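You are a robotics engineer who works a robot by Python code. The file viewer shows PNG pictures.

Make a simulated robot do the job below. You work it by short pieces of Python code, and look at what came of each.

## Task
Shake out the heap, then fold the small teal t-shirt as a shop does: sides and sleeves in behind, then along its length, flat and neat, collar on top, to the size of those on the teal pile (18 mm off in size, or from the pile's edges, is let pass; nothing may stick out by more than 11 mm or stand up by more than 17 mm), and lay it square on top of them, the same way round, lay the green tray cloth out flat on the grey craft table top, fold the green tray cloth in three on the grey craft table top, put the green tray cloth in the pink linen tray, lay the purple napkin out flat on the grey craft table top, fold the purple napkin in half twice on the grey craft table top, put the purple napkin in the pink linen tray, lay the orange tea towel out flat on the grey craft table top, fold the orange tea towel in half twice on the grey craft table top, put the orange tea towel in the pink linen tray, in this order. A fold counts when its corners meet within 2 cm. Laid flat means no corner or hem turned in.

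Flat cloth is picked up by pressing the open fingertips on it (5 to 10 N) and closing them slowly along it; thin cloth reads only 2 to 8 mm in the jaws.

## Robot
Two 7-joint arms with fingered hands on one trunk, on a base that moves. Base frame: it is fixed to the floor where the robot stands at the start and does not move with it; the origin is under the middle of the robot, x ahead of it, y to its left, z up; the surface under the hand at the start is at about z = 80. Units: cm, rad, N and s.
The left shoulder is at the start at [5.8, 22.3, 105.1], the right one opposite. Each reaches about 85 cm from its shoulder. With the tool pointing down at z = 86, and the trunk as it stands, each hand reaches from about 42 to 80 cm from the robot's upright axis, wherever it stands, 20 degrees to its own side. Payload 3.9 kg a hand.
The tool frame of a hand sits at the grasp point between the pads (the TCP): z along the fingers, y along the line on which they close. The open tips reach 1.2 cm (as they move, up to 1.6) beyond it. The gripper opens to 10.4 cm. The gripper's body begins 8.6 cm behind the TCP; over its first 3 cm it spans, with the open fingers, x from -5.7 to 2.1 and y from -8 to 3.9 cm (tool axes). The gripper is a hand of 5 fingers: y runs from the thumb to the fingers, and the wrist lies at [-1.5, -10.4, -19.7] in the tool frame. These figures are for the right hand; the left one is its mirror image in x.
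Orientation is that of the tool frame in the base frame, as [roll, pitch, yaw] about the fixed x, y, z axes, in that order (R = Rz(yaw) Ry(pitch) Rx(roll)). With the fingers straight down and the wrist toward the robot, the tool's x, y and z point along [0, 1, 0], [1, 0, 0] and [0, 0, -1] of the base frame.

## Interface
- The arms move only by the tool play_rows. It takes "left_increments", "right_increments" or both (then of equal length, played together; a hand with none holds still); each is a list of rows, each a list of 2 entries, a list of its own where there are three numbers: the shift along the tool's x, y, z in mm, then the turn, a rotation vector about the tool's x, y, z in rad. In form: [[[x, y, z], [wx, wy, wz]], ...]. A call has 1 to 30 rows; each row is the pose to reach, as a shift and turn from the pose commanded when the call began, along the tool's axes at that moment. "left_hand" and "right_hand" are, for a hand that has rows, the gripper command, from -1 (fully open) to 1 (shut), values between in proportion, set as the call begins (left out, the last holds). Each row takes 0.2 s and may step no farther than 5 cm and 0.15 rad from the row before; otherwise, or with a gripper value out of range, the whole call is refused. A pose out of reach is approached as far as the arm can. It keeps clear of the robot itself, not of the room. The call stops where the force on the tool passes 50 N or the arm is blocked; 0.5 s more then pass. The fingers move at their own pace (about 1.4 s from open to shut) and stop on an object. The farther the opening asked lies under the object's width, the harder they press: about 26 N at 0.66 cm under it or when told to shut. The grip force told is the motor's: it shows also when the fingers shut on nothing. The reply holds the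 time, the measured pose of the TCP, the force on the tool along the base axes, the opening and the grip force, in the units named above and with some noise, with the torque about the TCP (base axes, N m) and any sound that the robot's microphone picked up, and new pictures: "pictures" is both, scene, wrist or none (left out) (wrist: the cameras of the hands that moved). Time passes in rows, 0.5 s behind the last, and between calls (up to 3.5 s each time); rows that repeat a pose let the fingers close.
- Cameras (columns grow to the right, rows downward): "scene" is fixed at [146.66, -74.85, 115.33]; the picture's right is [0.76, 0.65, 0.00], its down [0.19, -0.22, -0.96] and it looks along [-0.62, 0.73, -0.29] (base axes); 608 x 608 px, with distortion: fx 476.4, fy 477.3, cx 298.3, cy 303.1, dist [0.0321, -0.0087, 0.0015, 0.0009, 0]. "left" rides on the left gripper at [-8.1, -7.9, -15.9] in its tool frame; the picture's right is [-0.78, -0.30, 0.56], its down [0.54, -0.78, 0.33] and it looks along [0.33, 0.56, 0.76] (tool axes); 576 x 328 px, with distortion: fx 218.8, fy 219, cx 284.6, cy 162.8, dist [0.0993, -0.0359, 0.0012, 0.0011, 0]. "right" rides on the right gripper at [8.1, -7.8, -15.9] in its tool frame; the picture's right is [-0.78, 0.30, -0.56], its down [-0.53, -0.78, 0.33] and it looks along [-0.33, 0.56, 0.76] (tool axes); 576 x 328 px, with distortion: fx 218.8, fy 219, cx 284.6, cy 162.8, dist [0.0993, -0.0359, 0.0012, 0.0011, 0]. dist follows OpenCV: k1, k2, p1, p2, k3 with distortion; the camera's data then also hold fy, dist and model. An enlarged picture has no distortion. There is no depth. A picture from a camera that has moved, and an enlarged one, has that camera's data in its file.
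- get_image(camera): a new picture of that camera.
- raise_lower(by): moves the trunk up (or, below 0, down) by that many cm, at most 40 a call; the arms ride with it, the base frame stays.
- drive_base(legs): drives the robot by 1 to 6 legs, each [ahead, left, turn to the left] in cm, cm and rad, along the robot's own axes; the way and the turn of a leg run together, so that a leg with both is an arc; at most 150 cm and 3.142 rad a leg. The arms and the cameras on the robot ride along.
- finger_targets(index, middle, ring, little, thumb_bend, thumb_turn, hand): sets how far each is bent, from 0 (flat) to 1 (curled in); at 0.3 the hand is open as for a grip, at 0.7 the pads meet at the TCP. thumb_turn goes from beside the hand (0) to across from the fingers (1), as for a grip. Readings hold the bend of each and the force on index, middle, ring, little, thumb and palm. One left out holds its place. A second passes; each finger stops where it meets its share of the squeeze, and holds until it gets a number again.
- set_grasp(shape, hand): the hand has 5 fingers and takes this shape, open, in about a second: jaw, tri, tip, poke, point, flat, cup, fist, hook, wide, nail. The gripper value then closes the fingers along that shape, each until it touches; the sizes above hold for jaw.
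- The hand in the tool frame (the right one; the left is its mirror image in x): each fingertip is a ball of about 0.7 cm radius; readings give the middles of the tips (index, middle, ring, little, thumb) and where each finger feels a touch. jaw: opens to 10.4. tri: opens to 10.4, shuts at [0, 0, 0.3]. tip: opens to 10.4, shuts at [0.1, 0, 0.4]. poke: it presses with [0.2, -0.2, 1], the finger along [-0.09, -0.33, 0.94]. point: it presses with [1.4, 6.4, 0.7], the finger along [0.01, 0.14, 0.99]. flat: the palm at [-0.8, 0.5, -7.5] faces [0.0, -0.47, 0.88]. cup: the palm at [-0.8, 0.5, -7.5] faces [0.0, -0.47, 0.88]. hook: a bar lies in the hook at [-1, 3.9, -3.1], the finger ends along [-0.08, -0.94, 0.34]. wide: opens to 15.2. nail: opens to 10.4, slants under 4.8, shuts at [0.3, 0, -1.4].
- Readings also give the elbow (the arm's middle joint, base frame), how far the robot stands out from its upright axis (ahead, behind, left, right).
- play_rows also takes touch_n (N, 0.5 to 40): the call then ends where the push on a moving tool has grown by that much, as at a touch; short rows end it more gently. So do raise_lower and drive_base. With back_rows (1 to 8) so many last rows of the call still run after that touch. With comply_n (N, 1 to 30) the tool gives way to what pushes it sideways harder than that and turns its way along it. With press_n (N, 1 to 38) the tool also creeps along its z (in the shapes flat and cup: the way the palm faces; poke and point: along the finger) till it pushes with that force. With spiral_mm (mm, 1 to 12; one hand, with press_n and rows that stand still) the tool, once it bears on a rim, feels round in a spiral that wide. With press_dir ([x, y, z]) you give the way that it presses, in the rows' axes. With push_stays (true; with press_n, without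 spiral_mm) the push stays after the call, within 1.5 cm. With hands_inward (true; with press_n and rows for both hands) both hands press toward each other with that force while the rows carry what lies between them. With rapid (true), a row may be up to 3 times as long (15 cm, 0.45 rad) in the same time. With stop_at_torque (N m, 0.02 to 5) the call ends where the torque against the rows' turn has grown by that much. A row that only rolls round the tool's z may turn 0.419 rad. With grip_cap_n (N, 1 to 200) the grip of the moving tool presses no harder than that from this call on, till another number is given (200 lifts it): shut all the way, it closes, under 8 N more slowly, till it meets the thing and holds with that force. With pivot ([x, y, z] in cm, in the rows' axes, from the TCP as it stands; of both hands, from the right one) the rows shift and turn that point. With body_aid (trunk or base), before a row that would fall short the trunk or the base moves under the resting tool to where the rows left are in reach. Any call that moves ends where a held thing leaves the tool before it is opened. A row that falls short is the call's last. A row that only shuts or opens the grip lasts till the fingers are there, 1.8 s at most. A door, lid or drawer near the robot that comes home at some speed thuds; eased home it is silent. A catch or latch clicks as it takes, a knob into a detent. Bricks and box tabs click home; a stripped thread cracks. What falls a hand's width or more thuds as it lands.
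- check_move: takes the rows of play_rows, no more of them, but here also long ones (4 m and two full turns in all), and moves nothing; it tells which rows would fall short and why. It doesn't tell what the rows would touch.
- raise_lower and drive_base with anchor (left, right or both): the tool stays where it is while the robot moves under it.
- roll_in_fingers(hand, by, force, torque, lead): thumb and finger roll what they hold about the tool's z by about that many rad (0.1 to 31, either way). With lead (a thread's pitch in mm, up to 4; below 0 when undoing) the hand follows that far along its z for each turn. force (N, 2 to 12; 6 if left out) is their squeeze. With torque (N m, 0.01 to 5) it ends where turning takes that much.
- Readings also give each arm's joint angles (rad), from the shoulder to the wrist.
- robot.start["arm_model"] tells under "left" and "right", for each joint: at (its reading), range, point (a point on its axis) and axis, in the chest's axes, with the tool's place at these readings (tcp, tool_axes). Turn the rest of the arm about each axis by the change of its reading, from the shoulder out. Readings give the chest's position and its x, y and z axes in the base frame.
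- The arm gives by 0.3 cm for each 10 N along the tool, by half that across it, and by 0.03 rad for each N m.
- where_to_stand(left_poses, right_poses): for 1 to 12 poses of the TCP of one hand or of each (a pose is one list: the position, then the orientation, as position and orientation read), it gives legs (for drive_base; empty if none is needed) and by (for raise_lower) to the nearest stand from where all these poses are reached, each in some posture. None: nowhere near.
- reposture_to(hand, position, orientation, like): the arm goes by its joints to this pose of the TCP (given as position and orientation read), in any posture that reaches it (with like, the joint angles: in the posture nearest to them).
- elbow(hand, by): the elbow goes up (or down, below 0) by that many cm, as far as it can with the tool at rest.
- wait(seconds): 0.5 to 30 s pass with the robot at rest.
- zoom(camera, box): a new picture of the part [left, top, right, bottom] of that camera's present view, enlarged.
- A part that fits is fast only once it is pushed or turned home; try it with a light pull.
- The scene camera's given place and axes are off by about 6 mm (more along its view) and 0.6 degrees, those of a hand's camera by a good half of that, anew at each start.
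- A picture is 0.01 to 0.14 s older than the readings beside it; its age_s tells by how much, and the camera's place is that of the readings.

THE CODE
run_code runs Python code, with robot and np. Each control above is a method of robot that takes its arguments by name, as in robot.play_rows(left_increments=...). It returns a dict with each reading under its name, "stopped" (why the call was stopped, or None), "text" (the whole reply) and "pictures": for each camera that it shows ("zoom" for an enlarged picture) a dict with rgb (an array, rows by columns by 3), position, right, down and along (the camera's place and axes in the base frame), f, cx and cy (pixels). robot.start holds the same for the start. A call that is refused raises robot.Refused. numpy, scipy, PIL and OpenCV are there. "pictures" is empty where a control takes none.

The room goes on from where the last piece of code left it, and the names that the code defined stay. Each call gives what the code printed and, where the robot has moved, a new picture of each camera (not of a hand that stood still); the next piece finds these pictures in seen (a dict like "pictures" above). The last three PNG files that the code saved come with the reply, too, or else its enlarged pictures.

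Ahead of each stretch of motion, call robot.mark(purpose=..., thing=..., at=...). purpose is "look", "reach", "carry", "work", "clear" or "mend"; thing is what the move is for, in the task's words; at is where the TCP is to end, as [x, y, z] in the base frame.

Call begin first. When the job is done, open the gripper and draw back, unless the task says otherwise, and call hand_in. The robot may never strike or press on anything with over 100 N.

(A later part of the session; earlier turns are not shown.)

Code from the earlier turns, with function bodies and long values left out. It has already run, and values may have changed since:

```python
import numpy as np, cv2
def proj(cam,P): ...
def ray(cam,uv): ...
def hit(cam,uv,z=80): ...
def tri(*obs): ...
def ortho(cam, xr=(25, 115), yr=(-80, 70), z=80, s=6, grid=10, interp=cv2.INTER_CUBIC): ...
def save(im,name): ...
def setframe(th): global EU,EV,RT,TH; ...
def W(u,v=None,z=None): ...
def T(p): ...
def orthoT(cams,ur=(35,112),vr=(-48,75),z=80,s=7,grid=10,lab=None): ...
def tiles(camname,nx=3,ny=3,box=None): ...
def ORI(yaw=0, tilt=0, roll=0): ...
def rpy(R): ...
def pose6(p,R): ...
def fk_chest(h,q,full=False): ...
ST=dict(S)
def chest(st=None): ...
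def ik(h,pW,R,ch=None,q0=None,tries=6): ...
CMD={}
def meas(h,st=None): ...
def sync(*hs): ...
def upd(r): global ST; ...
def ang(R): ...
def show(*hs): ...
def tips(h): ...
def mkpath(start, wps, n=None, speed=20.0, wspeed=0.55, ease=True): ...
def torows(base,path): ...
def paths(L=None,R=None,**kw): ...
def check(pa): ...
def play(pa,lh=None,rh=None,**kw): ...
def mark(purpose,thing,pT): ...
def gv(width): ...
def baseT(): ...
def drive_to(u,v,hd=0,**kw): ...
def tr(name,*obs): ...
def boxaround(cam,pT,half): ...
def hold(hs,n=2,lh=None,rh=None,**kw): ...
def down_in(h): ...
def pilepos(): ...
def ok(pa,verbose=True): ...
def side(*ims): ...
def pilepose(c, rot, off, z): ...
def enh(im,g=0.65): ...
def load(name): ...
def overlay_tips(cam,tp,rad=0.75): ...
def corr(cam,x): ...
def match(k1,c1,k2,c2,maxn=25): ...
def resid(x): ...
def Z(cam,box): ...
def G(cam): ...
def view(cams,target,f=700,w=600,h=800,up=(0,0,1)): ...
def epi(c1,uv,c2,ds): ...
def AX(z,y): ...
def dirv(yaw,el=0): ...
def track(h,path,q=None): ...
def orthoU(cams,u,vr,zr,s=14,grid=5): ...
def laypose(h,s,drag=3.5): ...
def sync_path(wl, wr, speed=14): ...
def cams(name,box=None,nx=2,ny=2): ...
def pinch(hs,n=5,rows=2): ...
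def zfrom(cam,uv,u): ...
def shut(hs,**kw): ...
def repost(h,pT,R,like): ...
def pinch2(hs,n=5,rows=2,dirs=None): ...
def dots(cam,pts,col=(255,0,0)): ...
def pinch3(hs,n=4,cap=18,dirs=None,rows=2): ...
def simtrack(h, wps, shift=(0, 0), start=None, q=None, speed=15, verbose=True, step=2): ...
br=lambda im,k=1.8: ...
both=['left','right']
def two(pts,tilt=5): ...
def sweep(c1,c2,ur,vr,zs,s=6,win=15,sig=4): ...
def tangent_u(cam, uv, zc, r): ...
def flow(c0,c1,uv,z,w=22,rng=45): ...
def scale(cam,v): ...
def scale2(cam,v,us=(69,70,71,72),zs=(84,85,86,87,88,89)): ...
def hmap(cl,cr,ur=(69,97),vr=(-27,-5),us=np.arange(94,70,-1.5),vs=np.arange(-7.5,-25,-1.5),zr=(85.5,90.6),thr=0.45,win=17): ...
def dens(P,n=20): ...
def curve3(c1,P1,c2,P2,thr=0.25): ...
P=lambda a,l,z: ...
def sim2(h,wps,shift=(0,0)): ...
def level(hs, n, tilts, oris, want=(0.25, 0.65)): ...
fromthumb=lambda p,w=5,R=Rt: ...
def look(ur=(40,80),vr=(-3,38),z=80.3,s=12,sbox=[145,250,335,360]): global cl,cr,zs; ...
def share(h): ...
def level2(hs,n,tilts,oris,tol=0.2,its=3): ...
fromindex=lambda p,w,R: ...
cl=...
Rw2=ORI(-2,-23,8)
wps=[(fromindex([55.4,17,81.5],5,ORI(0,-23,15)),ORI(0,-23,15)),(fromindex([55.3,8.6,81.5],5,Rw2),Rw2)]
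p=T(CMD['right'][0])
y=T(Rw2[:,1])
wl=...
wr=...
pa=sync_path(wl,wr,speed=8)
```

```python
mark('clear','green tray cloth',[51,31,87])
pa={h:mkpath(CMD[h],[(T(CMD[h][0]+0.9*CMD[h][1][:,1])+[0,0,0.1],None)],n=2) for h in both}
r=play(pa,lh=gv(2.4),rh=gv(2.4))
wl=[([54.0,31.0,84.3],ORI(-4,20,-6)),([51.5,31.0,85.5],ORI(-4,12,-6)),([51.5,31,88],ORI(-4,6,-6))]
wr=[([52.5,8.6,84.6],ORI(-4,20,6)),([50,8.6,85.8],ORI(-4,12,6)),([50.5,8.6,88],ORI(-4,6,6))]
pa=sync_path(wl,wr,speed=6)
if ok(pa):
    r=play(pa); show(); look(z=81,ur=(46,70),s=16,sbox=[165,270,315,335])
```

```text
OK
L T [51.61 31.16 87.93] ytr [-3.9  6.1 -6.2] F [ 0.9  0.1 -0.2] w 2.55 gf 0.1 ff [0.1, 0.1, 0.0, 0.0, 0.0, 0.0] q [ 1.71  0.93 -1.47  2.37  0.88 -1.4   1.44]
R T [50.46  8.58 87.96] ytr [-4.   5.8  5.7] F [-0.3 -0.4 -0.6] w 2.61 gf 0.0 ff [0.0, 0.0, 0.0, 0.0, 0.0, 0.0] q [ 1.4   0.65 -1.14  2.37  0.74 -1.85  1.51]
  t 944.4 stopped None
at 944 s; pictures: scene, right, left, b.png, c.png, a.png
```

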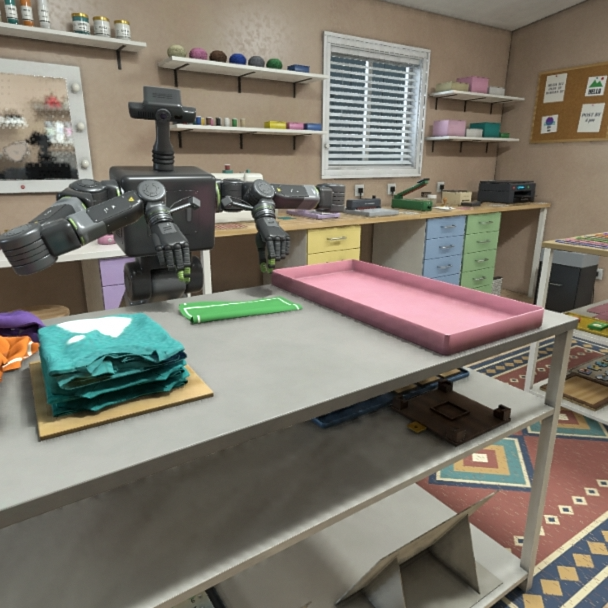

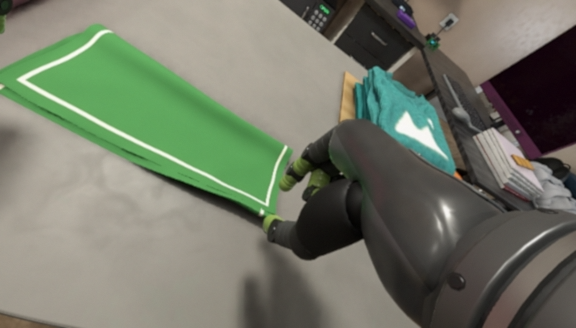

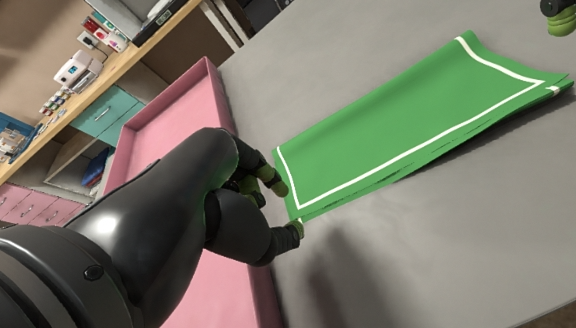

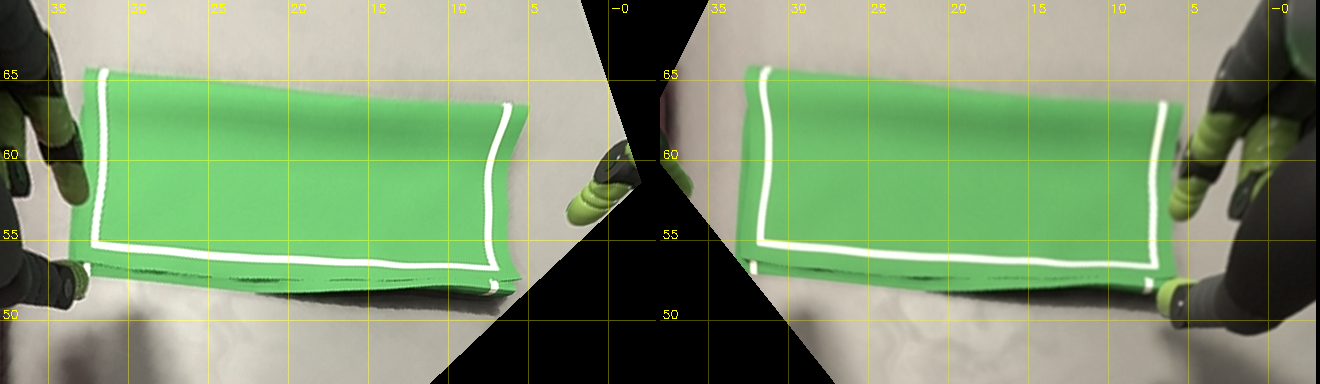

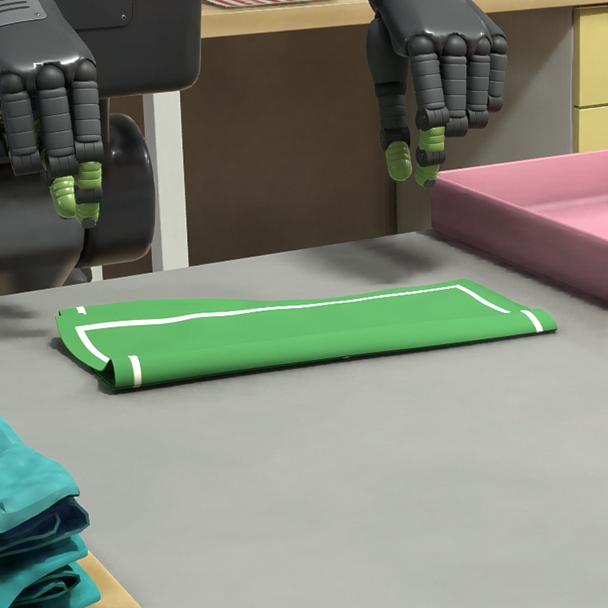

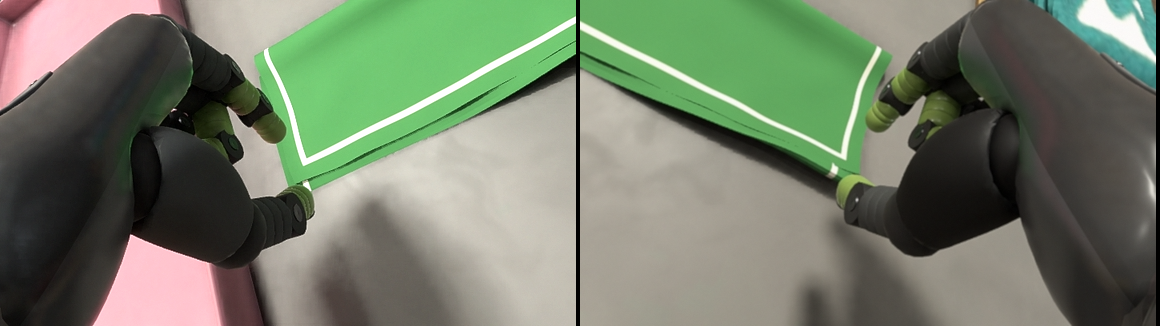

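```python
robot.wait(seconds=1.0)
RLp=ORI(-4,3,-6); RRp=ORI(-4,3,6)
tl=np.array([53.6,31.0,81.7]); trr=np.array([52.2,8.7,81.7])
pa=paths(L=[(tl+[-0.3,0,2.5],RLp),(tl,RLp)],R=[(trr+[-0.3,0,2.5],RRp),(trr,RRp)],speed=6)
if ok(pa):
    mark('reach','green tray cloth',tl); r=play(pa,lh=gv(4),rh=gv(4))
    r=hold(both,3,press_n=4); print({h:share(h) for h in both}); show(); print(tips('left')[[0,4]],tips('right')[[0,4]])
    save(side(br(Z('left',[220,140,360,280])['rgb'],1.3),Z('right',[210,140,350,280])['rgb']),'a.png')
```

```text
OK
{'left': (1.1472100844705937, 3.4), 'right': (0.9528456069206944, 3.6)}
L T [53.56 31.13 81.32] ytr [-4.   3.2 -6.1] F [-0.2  1.5  3.4] w 4.03 gf 0.1 ff [0.0, 0.1, 0.0, 0.1, 4.1, 0.1] q [ 1.56  0.9  -1.53  2.25  0.76 -1.3   1.41]
R T [52.1   8.66 81.3 ] ytr [-4.1  3.1  6. ] F [-0.1  1.3  3.6] w 4.03 gf 0.2 ff [0.0, 0.0, 0.0, 0.0, 3.8, 0.0] q [ 1.27  0.67 -1.23  2.27  0.6  -1.69  1.47]
  t 948.1 stopped None
[[56.23 30.96 80.99]
 [50.7  31.44 80.9 ]] [[54.79  8.49 81.04]
 [49.33  8.83 80.91]]
at 948 s; pictures: scene, right, left, a.png
```

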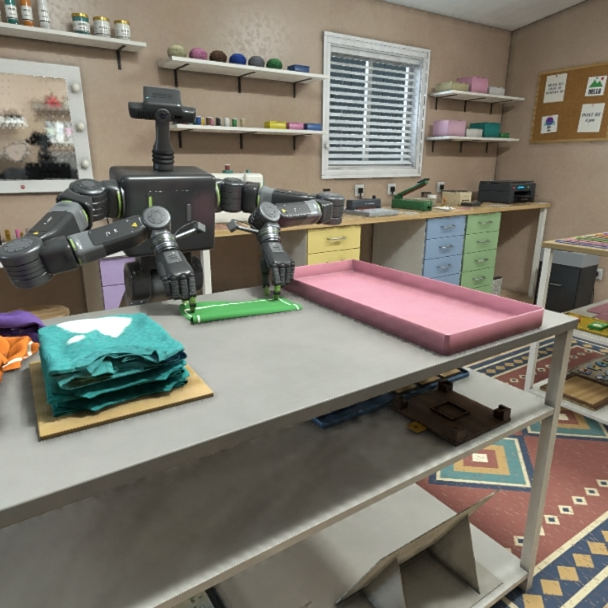

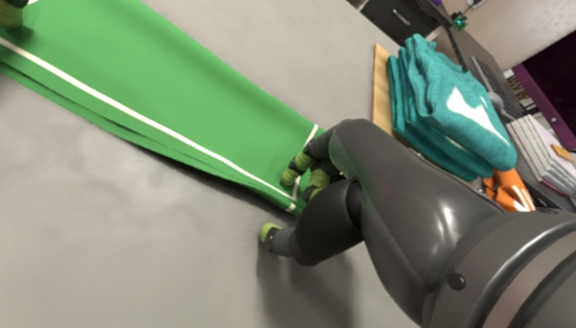

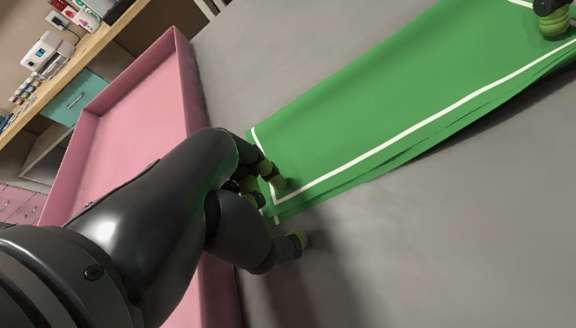

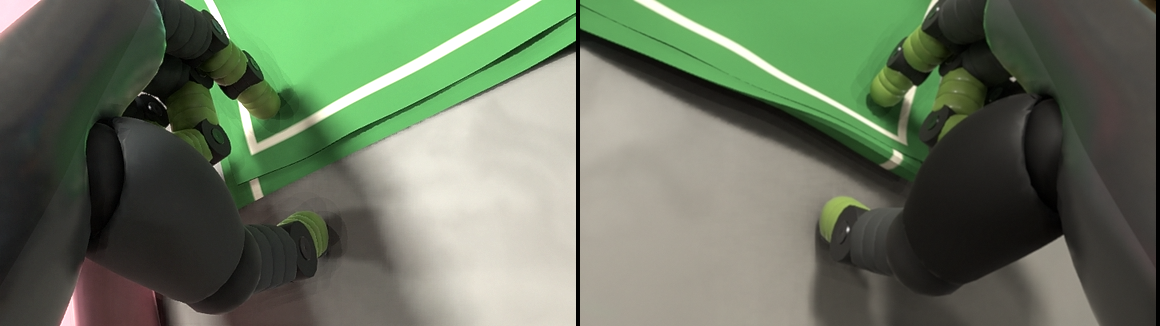

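```python
RLp=ORI(-4,0,-6); RRp=ORI(-4,0,6)
r=play({'left':[(CMD['left'][0],RLp)]*3,'right':[(CMD['right'][0],RRp)]*3},press_n=4); print({h:share(h) for h in both})
pa={h:mkpath(CMD[h],[(T(CMD[h][0]+0.9*CMD[h][1][:,1]),None)],n=3) for h in both}
r=play(pa,lh=1,rh=1,press_n=4,grip_cap_n=15)
for i in range(3):
    if all(ST[h+'_gripper_force']>9 for h in both): break
    hold(both,1)
show()
save(side(br(Z('left',[220,140,360,280])['rgb'],1.3),Z('right',[210,140,350,280])['rgb']),'a.png'); save(Z('scene',[165,270,315,335])['rgb'],'c.png')
```

```text
{'left': (0.09537199241975325, 3.0), 'right': (0.10099508475903496, 4.7)}
L T [54.43 31.07 81.28] ytr [-4.  -0.3 -5.8] F [-0.9  0.2  3. ] w 0.0 gf 15.1 ff [0.0, 0.0, 0.0, 0.0, 0.0, 0.0] q [ 1.58  0.87 -1.52  2.18  0.85 -1.29  1.35]
R T [53.05  8.63 81.32] ytr [-4.2 -0.2  6. ] F [-1.8  2.2  4.9] w 0.0 gf 15.4 ff [0.1, 0.0, 0.1, 0.0, 0.1, 0.0] q [ 1.28  0.66 -1.19  2.2   0.68 -1.68  1.43]
  t 951.9 stopped None
at 953 s; pictures: scene, right, left, a.png, c.png
```

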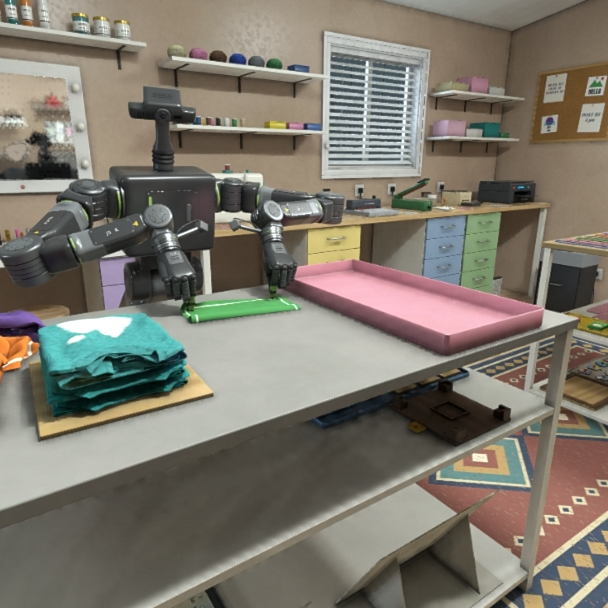

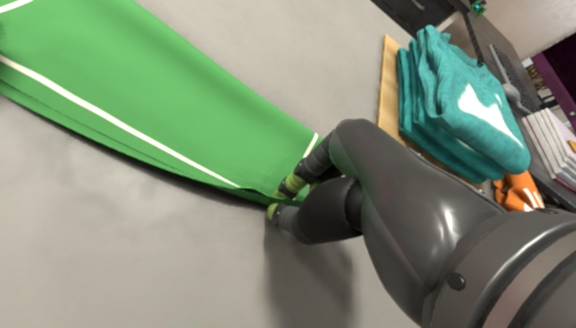

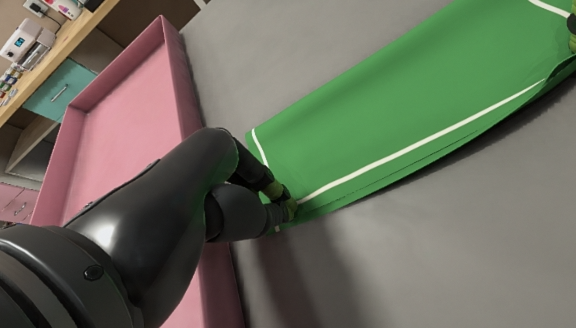

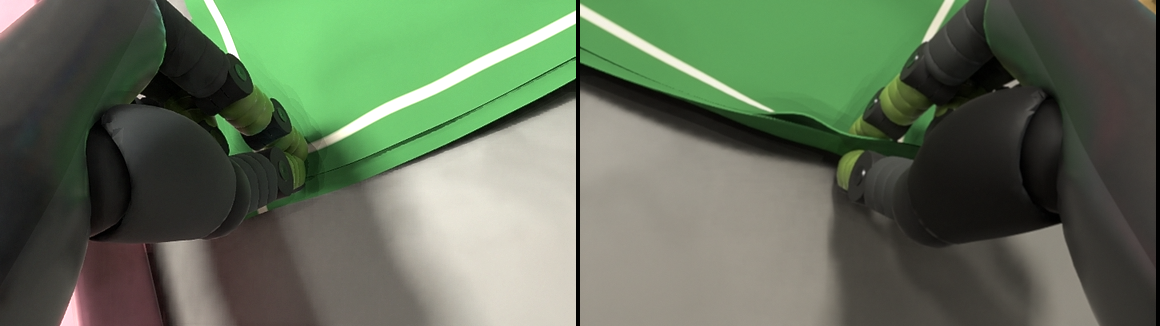

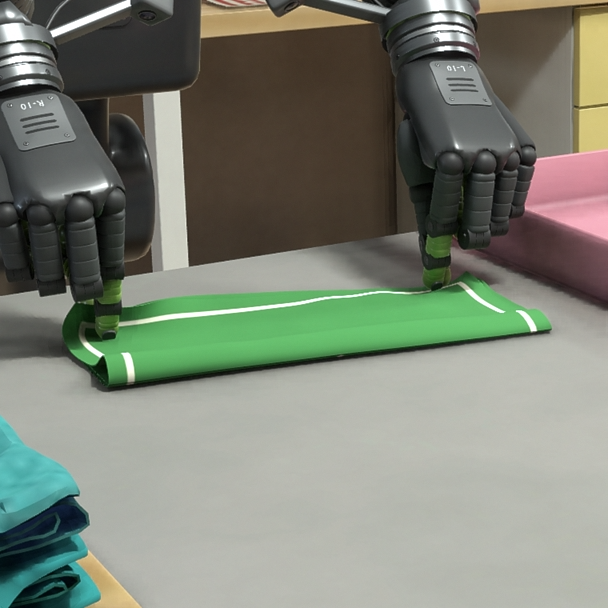

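```python
mark('mend','green tray cloth',[50,22,85])
r=play(paths(L=[(T(CMD['left'][0])+[0,0,2.2],ORI(-4,2,-6))],speed=6))
pa=sync_path([([52,26,86],ORI(0,18,-14)),([50.5,21,85.5],ORI(4,34,-22))],[([53.4,8.7,84.5],ORI(-4,0,12)),([54.5,9.0,88],ORI(-4,0,20))],speed=7)
if ok(pa):
    r=play(pa,lh=gv(5)); show(); look(z=80.3,ur=(46,70),s=16,sbox=[165,255,315,335])
    zl=Z('left',[240,60,520,260]); save(br(zl['rgb'],1.5),'a.png')
```

```text
OK
  off right [-0.07 -0.08 -0.53] 0.007
L T [50.5  20.97 85.26] ytr [  3.7  34.  -21.8] F [-0.1  0.1 -0.2] w 4.94 gf 0.0 ff [0.0, 0.0, 0.1, 0.1, 0.0, 0.1] q [ 1.35  0.64 -1.67  2.47 -0.18 -1.6   1.86]
R T [54.43  8.92 87.47] ytr [-3.7 -0.  19.8] F [ 0.1  0.  -0.1] w 0.0 gf 14.8 ff [0.0, 0.1, 0.0, 0.0, 0.0, 0.1] q [ 1.29  0.74 -1.    2.22  0.85 -1.53  1.43]
  t 957.8 stopped None
at 960 s; pictures: scene, right, left, b.png, c.png, a.png
```

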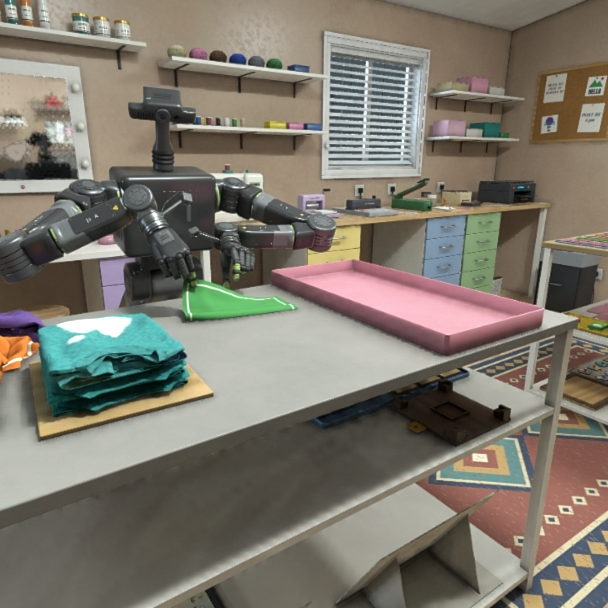

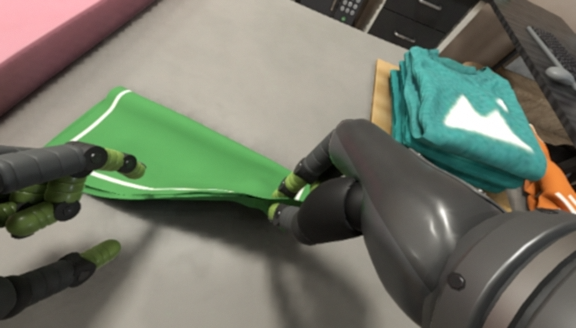

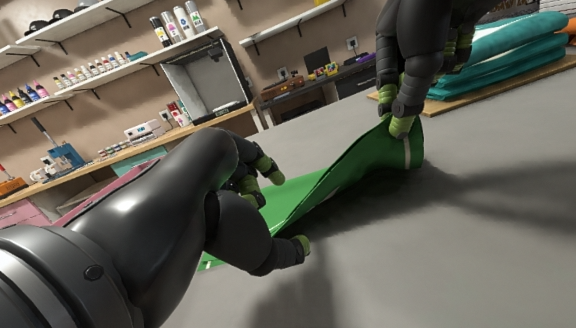

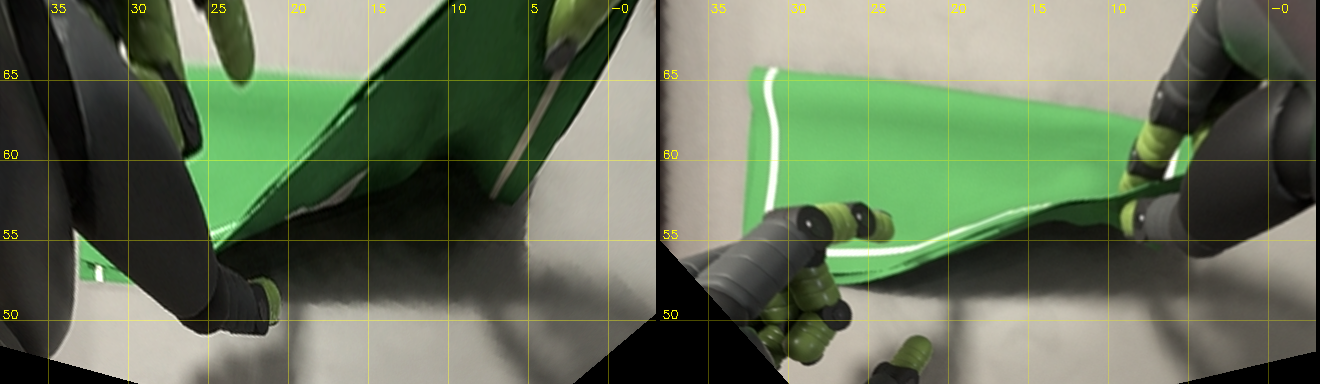

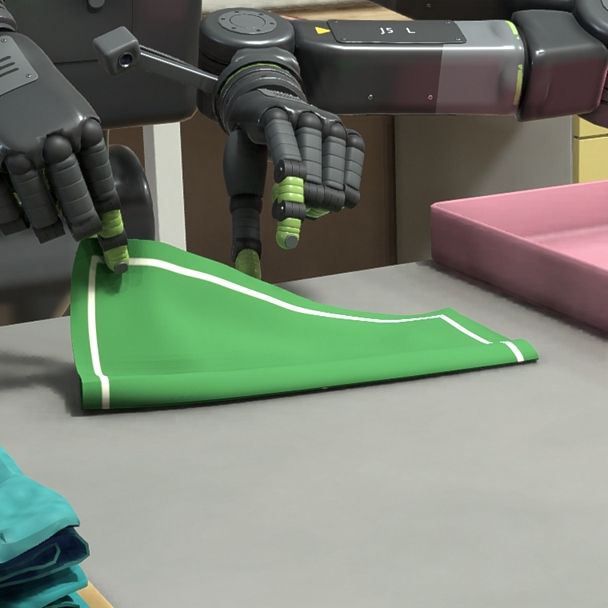

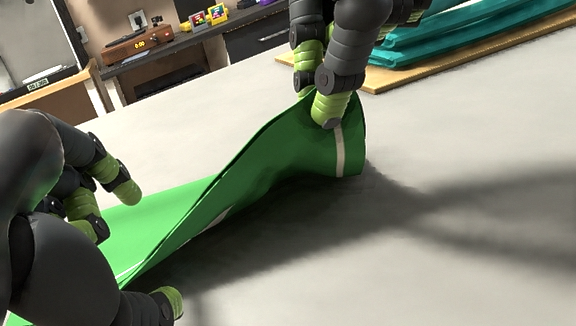

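```python
for uv in [(272,235),(300,203),(330,168)]: print(np.round(zfrom(cl[0],uv,52.6),1))
Rt=ORI(4,38,-22); Rt2=ORI(0,38,-12)
wps=[(fromthumb([51.2,19.7,81.4],5,Rt),Rt),(fromthumb([54.3,19.8,81.3],5,Rt),Rt)]
pa=paths(L=wps,speed=6)
pb=mkpath(pa['left'][-1],[(fromthumb([54.3,25,81.3],5,ORI(2,38,-17)),ORI(2,38,-17)),(fromthumb([54.7,30.3,81.3],5,Rt2),Rt2)],speed=6)
pa={'left':pa['left']+pb}
if ok(pa):
    mark('mend','green tray cloth',T(pb[-1][0])); r=play(pa); show(); print(tips('left')[[0,4]])
    save(side(br(Z('left',[180,130,380,310])['rgb'],1.5),Z('right',[0,70,260,250])['rgb']),'a.png'); save(Z('scene',[165,255,315,335])['rgb'],'c.png')
```

```text
[52.6 24.  81.3]
[52.6 20.  83.8]
[52.6 16.1 86.3]
OK
L T [57.09 30.63 83.08] ytr [ -0.1  37.9 -12.1] F [-0.3 -0.1  0.6] w 4.93 gf 0.1 ff [0.0, 0.0, 0.0, 0.0, 1.0, 0.0] q [ 1.42  0.94 -1.74  2.34 -0.23 -1.25  1.83]
R T [54.42  8.94 87.46] ytr [-3.7 -0.  19.8] F [-0.7 -0.1 -1. ] w 0.0 gf 14.7 ff [0.0, 0.0, 0.1, 0.1, 0.0, 0.1] q [ 1.29  0.74 -1.    2.22  0.85 -1.53  1.43]
  t 967.7 stopped None
[[59.81 30.53 84.79]
 [54.68 30.55 80.85]]
at 968 s; pictures: scene, left, a.png, c.png
```

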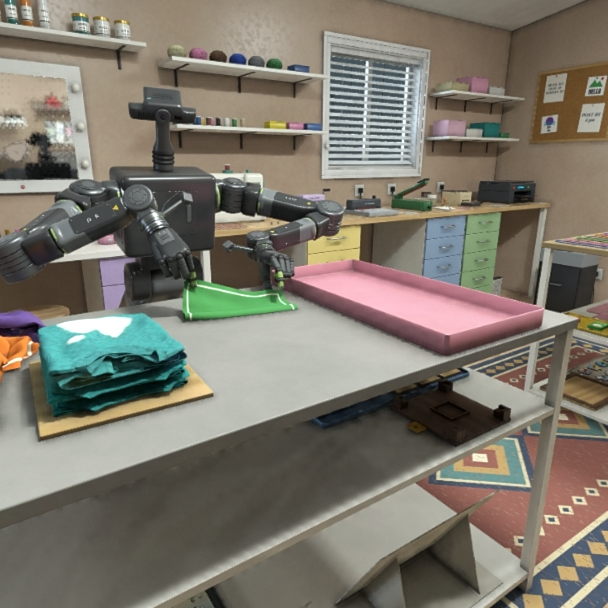

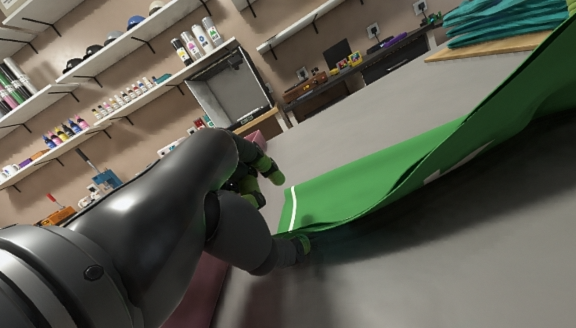

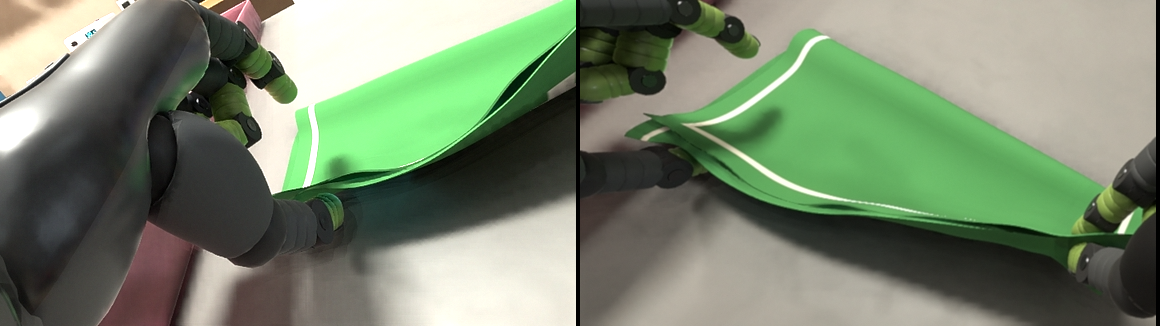

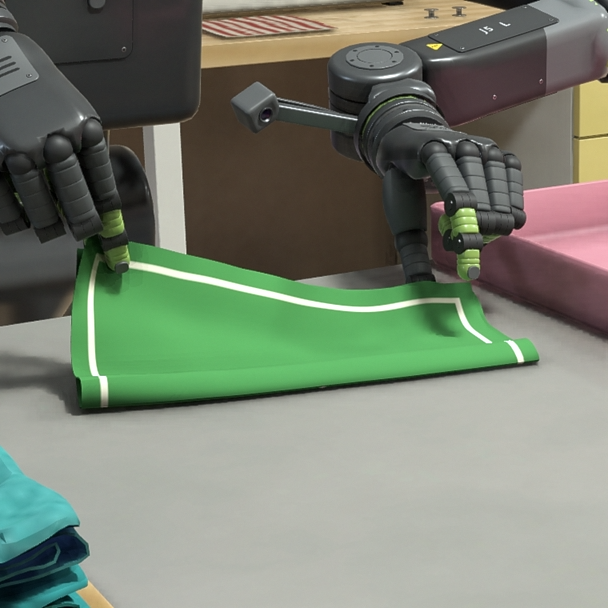

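```python
p=T(CMD['left'][0]); yT=T(Rt2[:,1]); zT=T(Rt2[:,2])
pa=paths(L=[(p-1.2*yT+[0.4,0,0.25],Rt2)],n=4)
r=play(pa,lh=1,grip_cap_n=14)
for i in range(3):
    if ST['left_gripper_force']>9: break
    hold(['left'],1)
show('left')
pa=sync_path([([57,30.4,87.6],ORI(-3,15,-8))],[([55.3,8.8,87.6],ORI(-3,8,8))],speed=6)
mark('carry','green tray cloth',[57,30.4,87.6]); r=play(pa); show()
save(side(br(Z('left',[200,130,400,310])['rgb'],1.5),Z('right',[150,130,350,310])['rgb']),'a.png'); save(Z('scene',[165,255,315,335])['rgb'],'c.png')
```

```text
L T [56.38 30.46 82.67] ytr [ -0.1  37.9 -12.1] F [-0.5  0.3 -0.6] w 0.0 gf 13.9 ff [0.1, 0.1, 0.1, 0.0, 0.0, 0.0] q [ 1.4   0.94 -1.74  2.35 -0.25 -1.26  1.84]
  t 971.7 stopped None
L T [57.18 30.51 87.18] ytr [-3.1 14.8 -8.1] F [-0.2  0.2  0.5] w 0.0 gf 14.4 ff [0.0, 0.1, 0.1, 0.0, 0.0, 0.0] q [ 1.75  0.9  -1.61  2.27  0.66 -1.23  1.51]
R T [55.38  8.82 87.64] ytr [-3.   8.   8.4] F [-0.5  0.2 -0.3] w 0.0 gf 15.2 ff [0.0, 0.0, 0.0, 0.0, 0.1, 0.1] q [ 1.39  0.66 -1.13  2.24  0.68 -1.67  1.41]
  t 973.4 stopped None
at 974 s; pictures: scene, right, left, a.png, c.png
```

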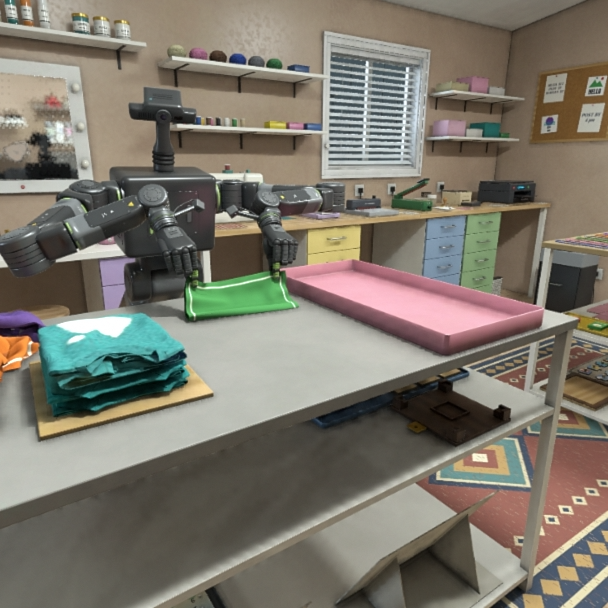

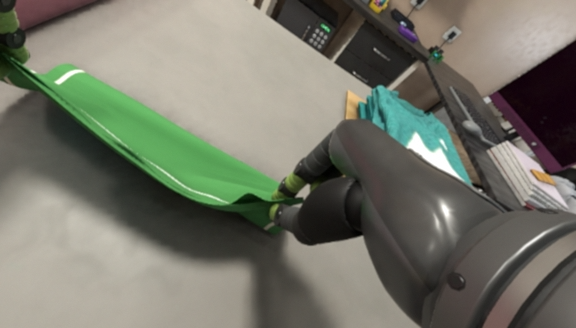

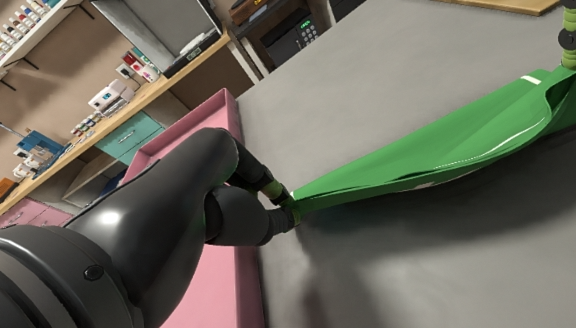

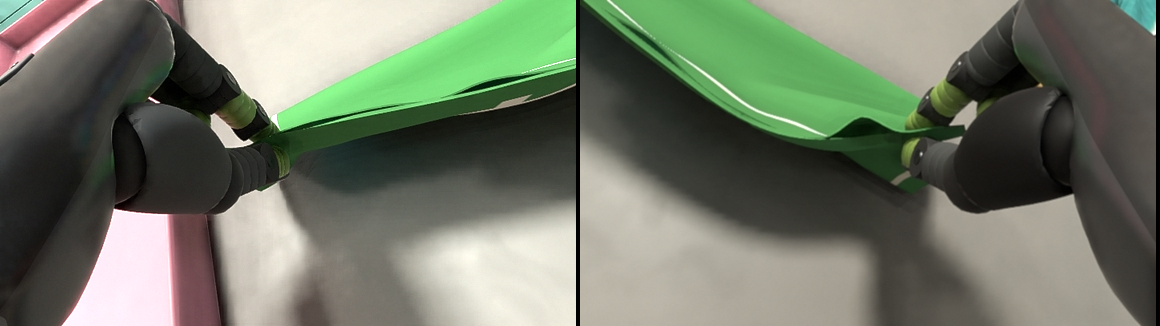

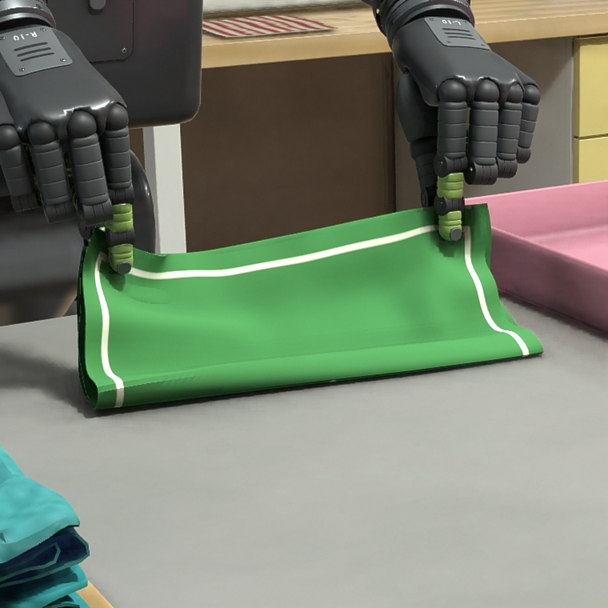

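```python
pa=sync_path([([61.5,30.4,91.5],ORI(-2,12,-7)),([70,29.6,97],ORI(0,12,-6)),([82,28.7,98],ORI(0,12,-6))],[([60.2,8.3,91.5],ORI(-2,10,7)),([69.5,7.4,97],ORI(0,12,6)),([82,6.5,98],ORI(0,12,6))],speed=16)
if ok(pa):
    mark('carry','green tray cloth',[85.5,66.7,98]); r=play(pa); show()
    drive_to(9.5,55.5,0); show()
    cl=[G('left')]; cr=[G('right')]; cs=cams('scene',[260,240,560,370],2,1)
    save(side(orthoT(cs,(36,110),(32,80),84.2,s=9,grid=5),br(orthoT(cl,(36,110),(32,80),84.2,s=9,grid=5),1.1),orthoT(cr,(36,110),(32,80),84.2,s=9,grid=5)),'b.png'); save(Z('scene',[260,170,560,370])['rgb'],'c.png')
```

```text
OK
L T [81.93 28.68 97.74] ytr [-0.3 11.7 -5.9] F [-0.2  1.1 -0.8] w 0.0 gf 14.1 ff [0.0, 0.0, 0.1, 0.0, 0.0, 0.0] q [ 1.9   0.35 -1.49  1.04  1.13 -1.04  0.8 ]
R T [82.1   6.68 98.26] ytr [-0.2 11.9  6.2] F [ 0.4 -1.   0. ] w 0.0 gf 14.8 ff [0.0, 0.0, 0.1, 0.0, 0.0, 0.0] q [ 1.7   0.3  -1.05  1.03  0.82 -1.23  0.67]
  t 976.3 stopped None
base [ 9.63 56.16 -0.12] None
L T [85.48 66.23 97.96] ytr [-0.1 11.9 -5.9] F [ 0.1 -0.4 -0.1] w 0.0 gf 14.1 ff [0.1, 0.0, 0.1, 0.0, 0.0, 0.0] q [ 1.89  0.35 -1.49  1.01  1.13 -1.03  0.79]
R T [85.38 44.01 98.51] ytr [-0.6 12.2  6.2] F [ 0.2  0.6 -0.4] w 0.0 gf 15.2 ff [0.0, 0.0, 0.0, 0.1, 0.0, 0.0] q [ 1.7   0.28 -1.05  1.    0.81 -1.22  0.66]
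  t 979.5 stopped None
at 980 s; pictures: scene, right, left, b.png, c.png
```

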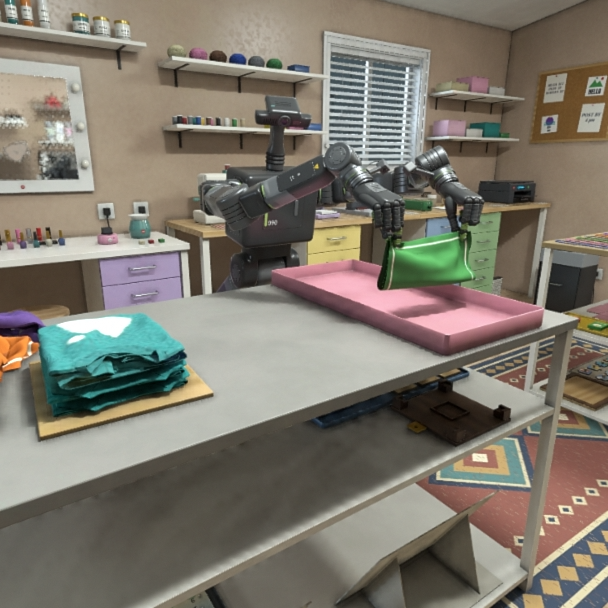

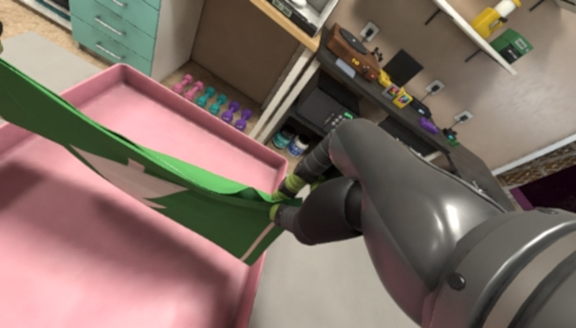

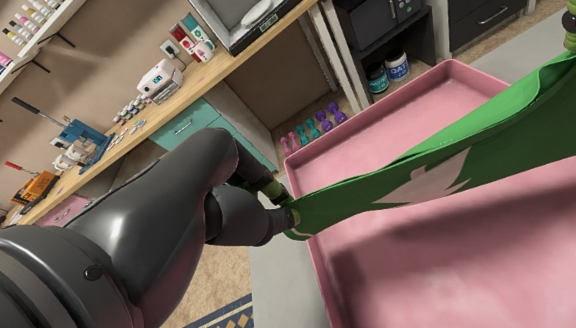

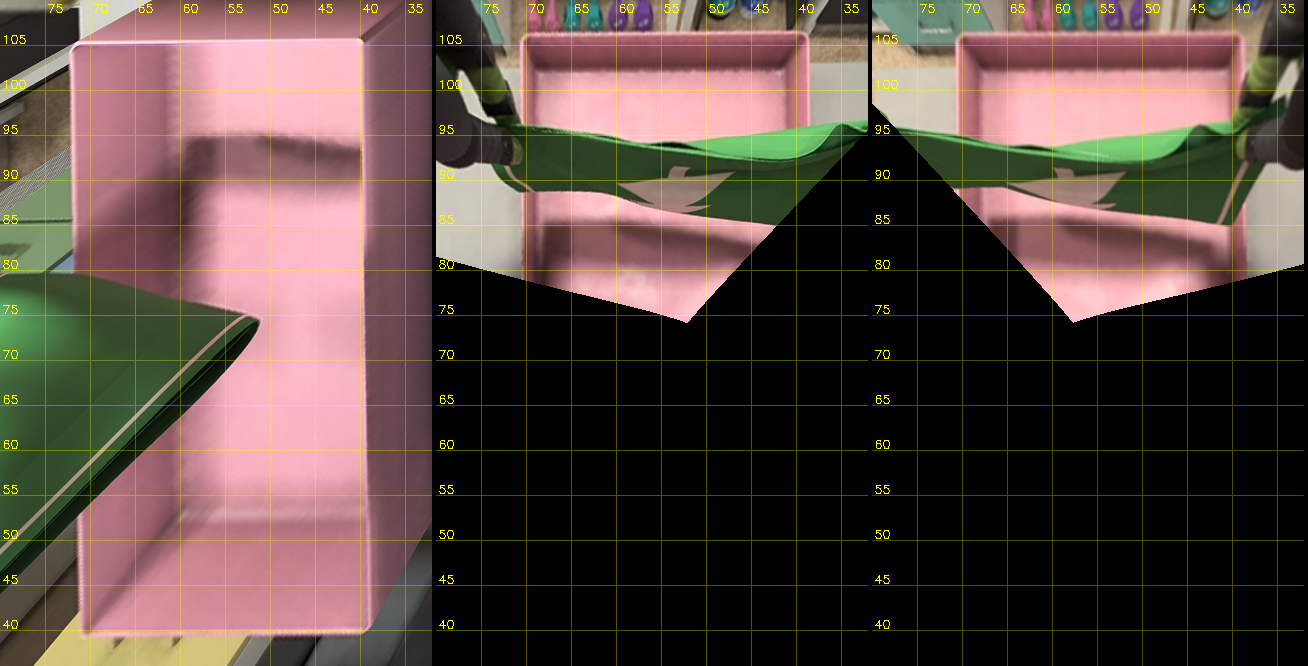

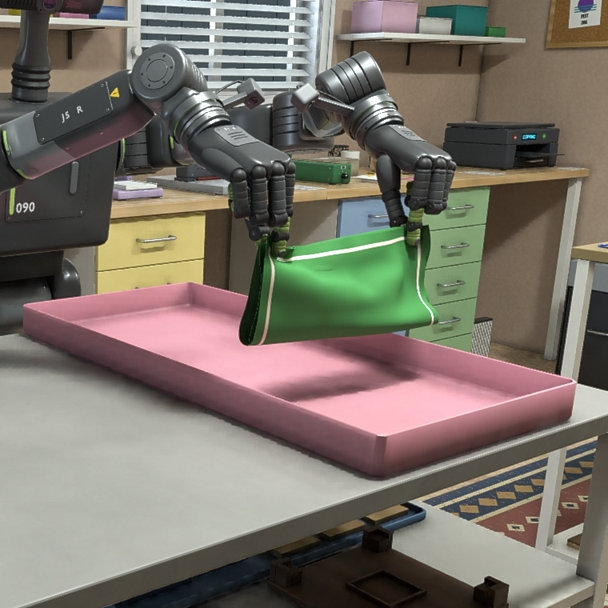

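```python
pts=[(88.5,93,24),(86.3,89.3,28),(82.5,85.8,28),(79.3,83.7,28),(77,83.1,28)]
pa=sync_path([([u,65.55,z],ORI(0,t,-8)) for u,z,t in pts],[([u,43.45,z-0.2],ORI(0,t,8)) for u,z,t in pts],speed=10)
if ok(pa):
    mark('carry','green tray cloth',[77,65.55,83.1]); r=play(pa); show()
    look(z=81,ur=(66,98),vr=(34,76),s=14,sbox=[330,220,540,360])
```

```text
OK
L T [77.26 65.76 83.04] ytr [ 0.  27.9 -8. ] F [-0.3 -0.2 -0.3] w 0.0 gf 13.3 ff [0.1, 0.0, 0.1, 0.0, 0.1, 0.0] q [ 1.52  0.63 -1.56  1.68  0.27 -0.95  1.52]
R T [77.2  43.64 82.64] ytr [-0.  27.9  8. ] F [ 1.  -0.2  0.7] w 0.0 gf 14.7 ff [0.1, 0.0, 0.0, 0.1, 0.0, 0.0] q [ 1.18  0.58 -1.09  1.68  0.22 -1.01  1.14]
  t 984.0 stopped None
at 984 s; pictures: scene, right, left, b.png, c.png, a.png
```

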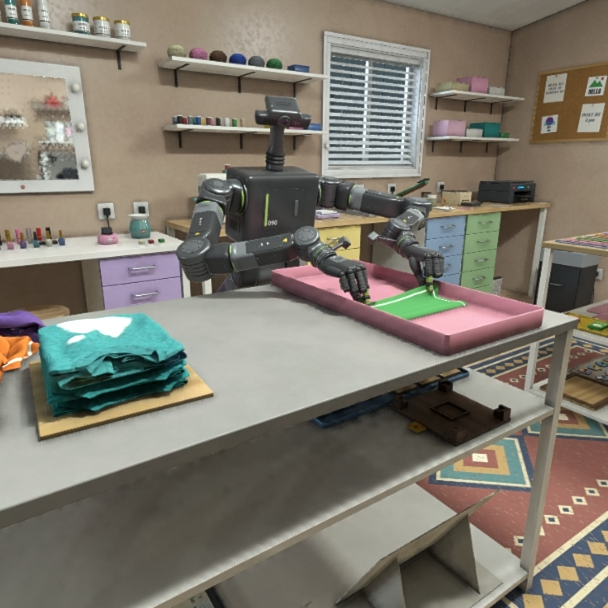

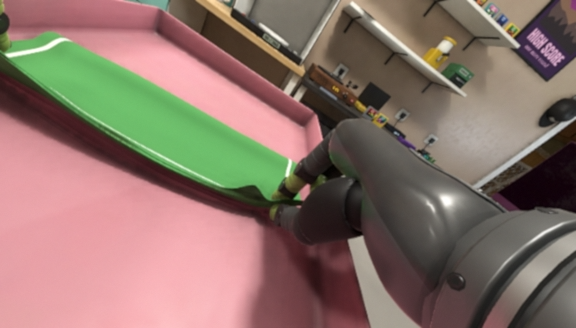

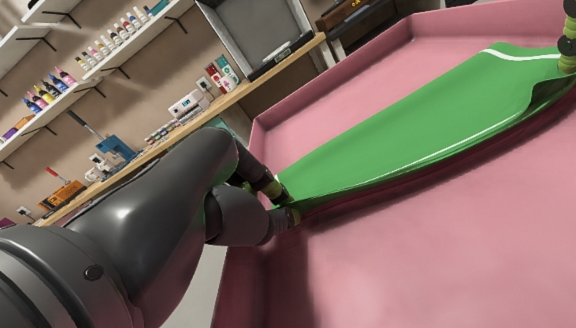

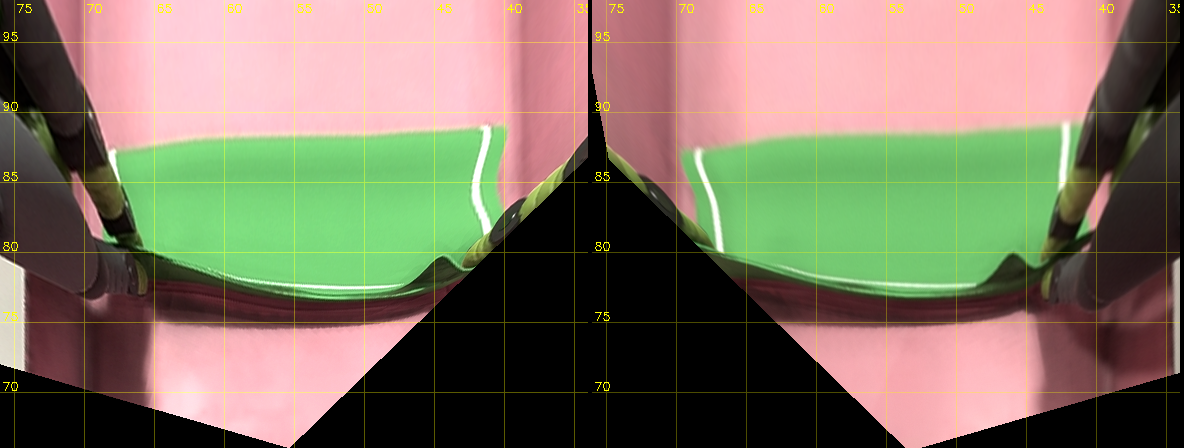

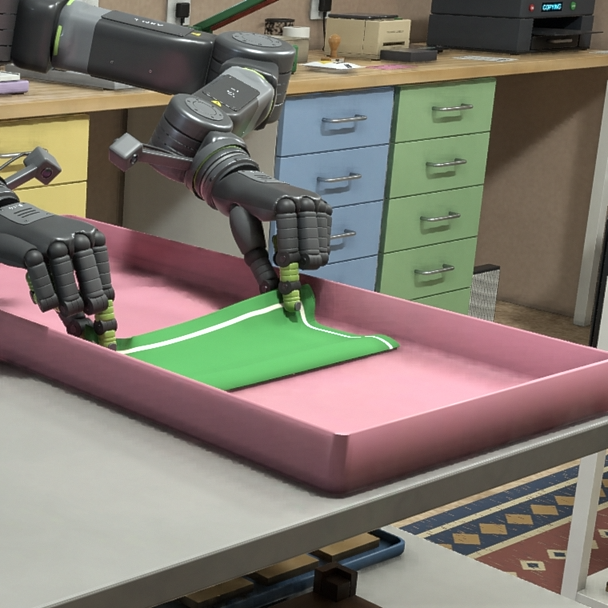

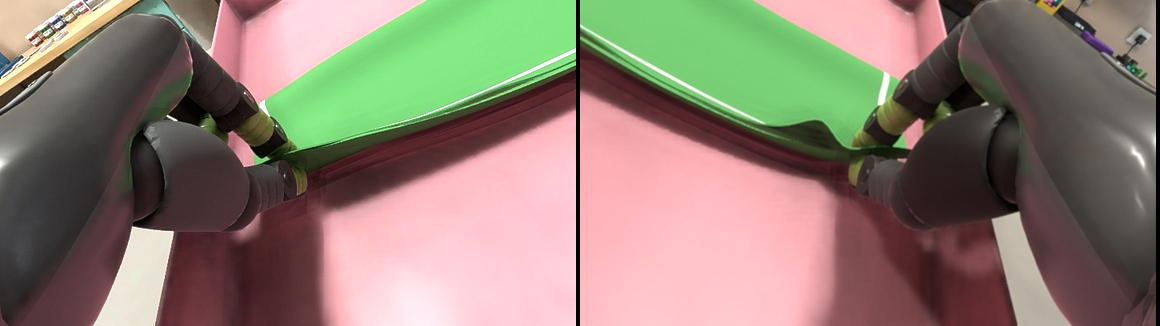

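```python
mark('clear','green tray cloth',[73,65.5,92])
pa={h:mkpath(CMD[h],[(T(CMD[h][0]+0.9*CMD[h][1][:,1])+[0,0,-0.1 if h=='left' else 0.1],None)],n=2) for h in both}
r=play(pa,lh=gv(2.4),rh=gv(2.4))
pts=[(75,83.7,24),(72.5,84.6,18),(72,88,10),(74,92,3)]
pa=sync_path([([u,65.55,z],ORI(0,t,-8)) for u,z,t in pts],[([u,43.45,z],ORI(0,t,8)) for u,z,t in pts],speed=8)
if ok(pa):
    r=play(pa); show(); look(z=81,ur=(66,98),vr=(34,76),s=14,sbox=[350,260,500,345])
```

```text
OK
L T [74.11 65.5  91.86] ytr [-0.2  3.  -8. ] F [ 0.2 -0.6 -0.2] w 2.36 gf 0.1 ff [0.0, 0.1, 0.0, 0.0, 0.1, 0.0] q [ 1.81  0.58 -1.47  1.54  1.1  -1.21  1.08]
R T [74.28 43.64 91.87] ytr [0.2 3.1 7.8] F [0.  0.5 0.2] w 2.4 gf 0.0 ff [0.0, 0.0, 0.0, 0.1, 0.0, 0.1] q [ 1.51  0.49 -1.    1.53  0.85 -1.46  0.88]
  t 987.6 stopped None
at 988 s; pictures: scene, right, left, b.png, c.png, a.png
```

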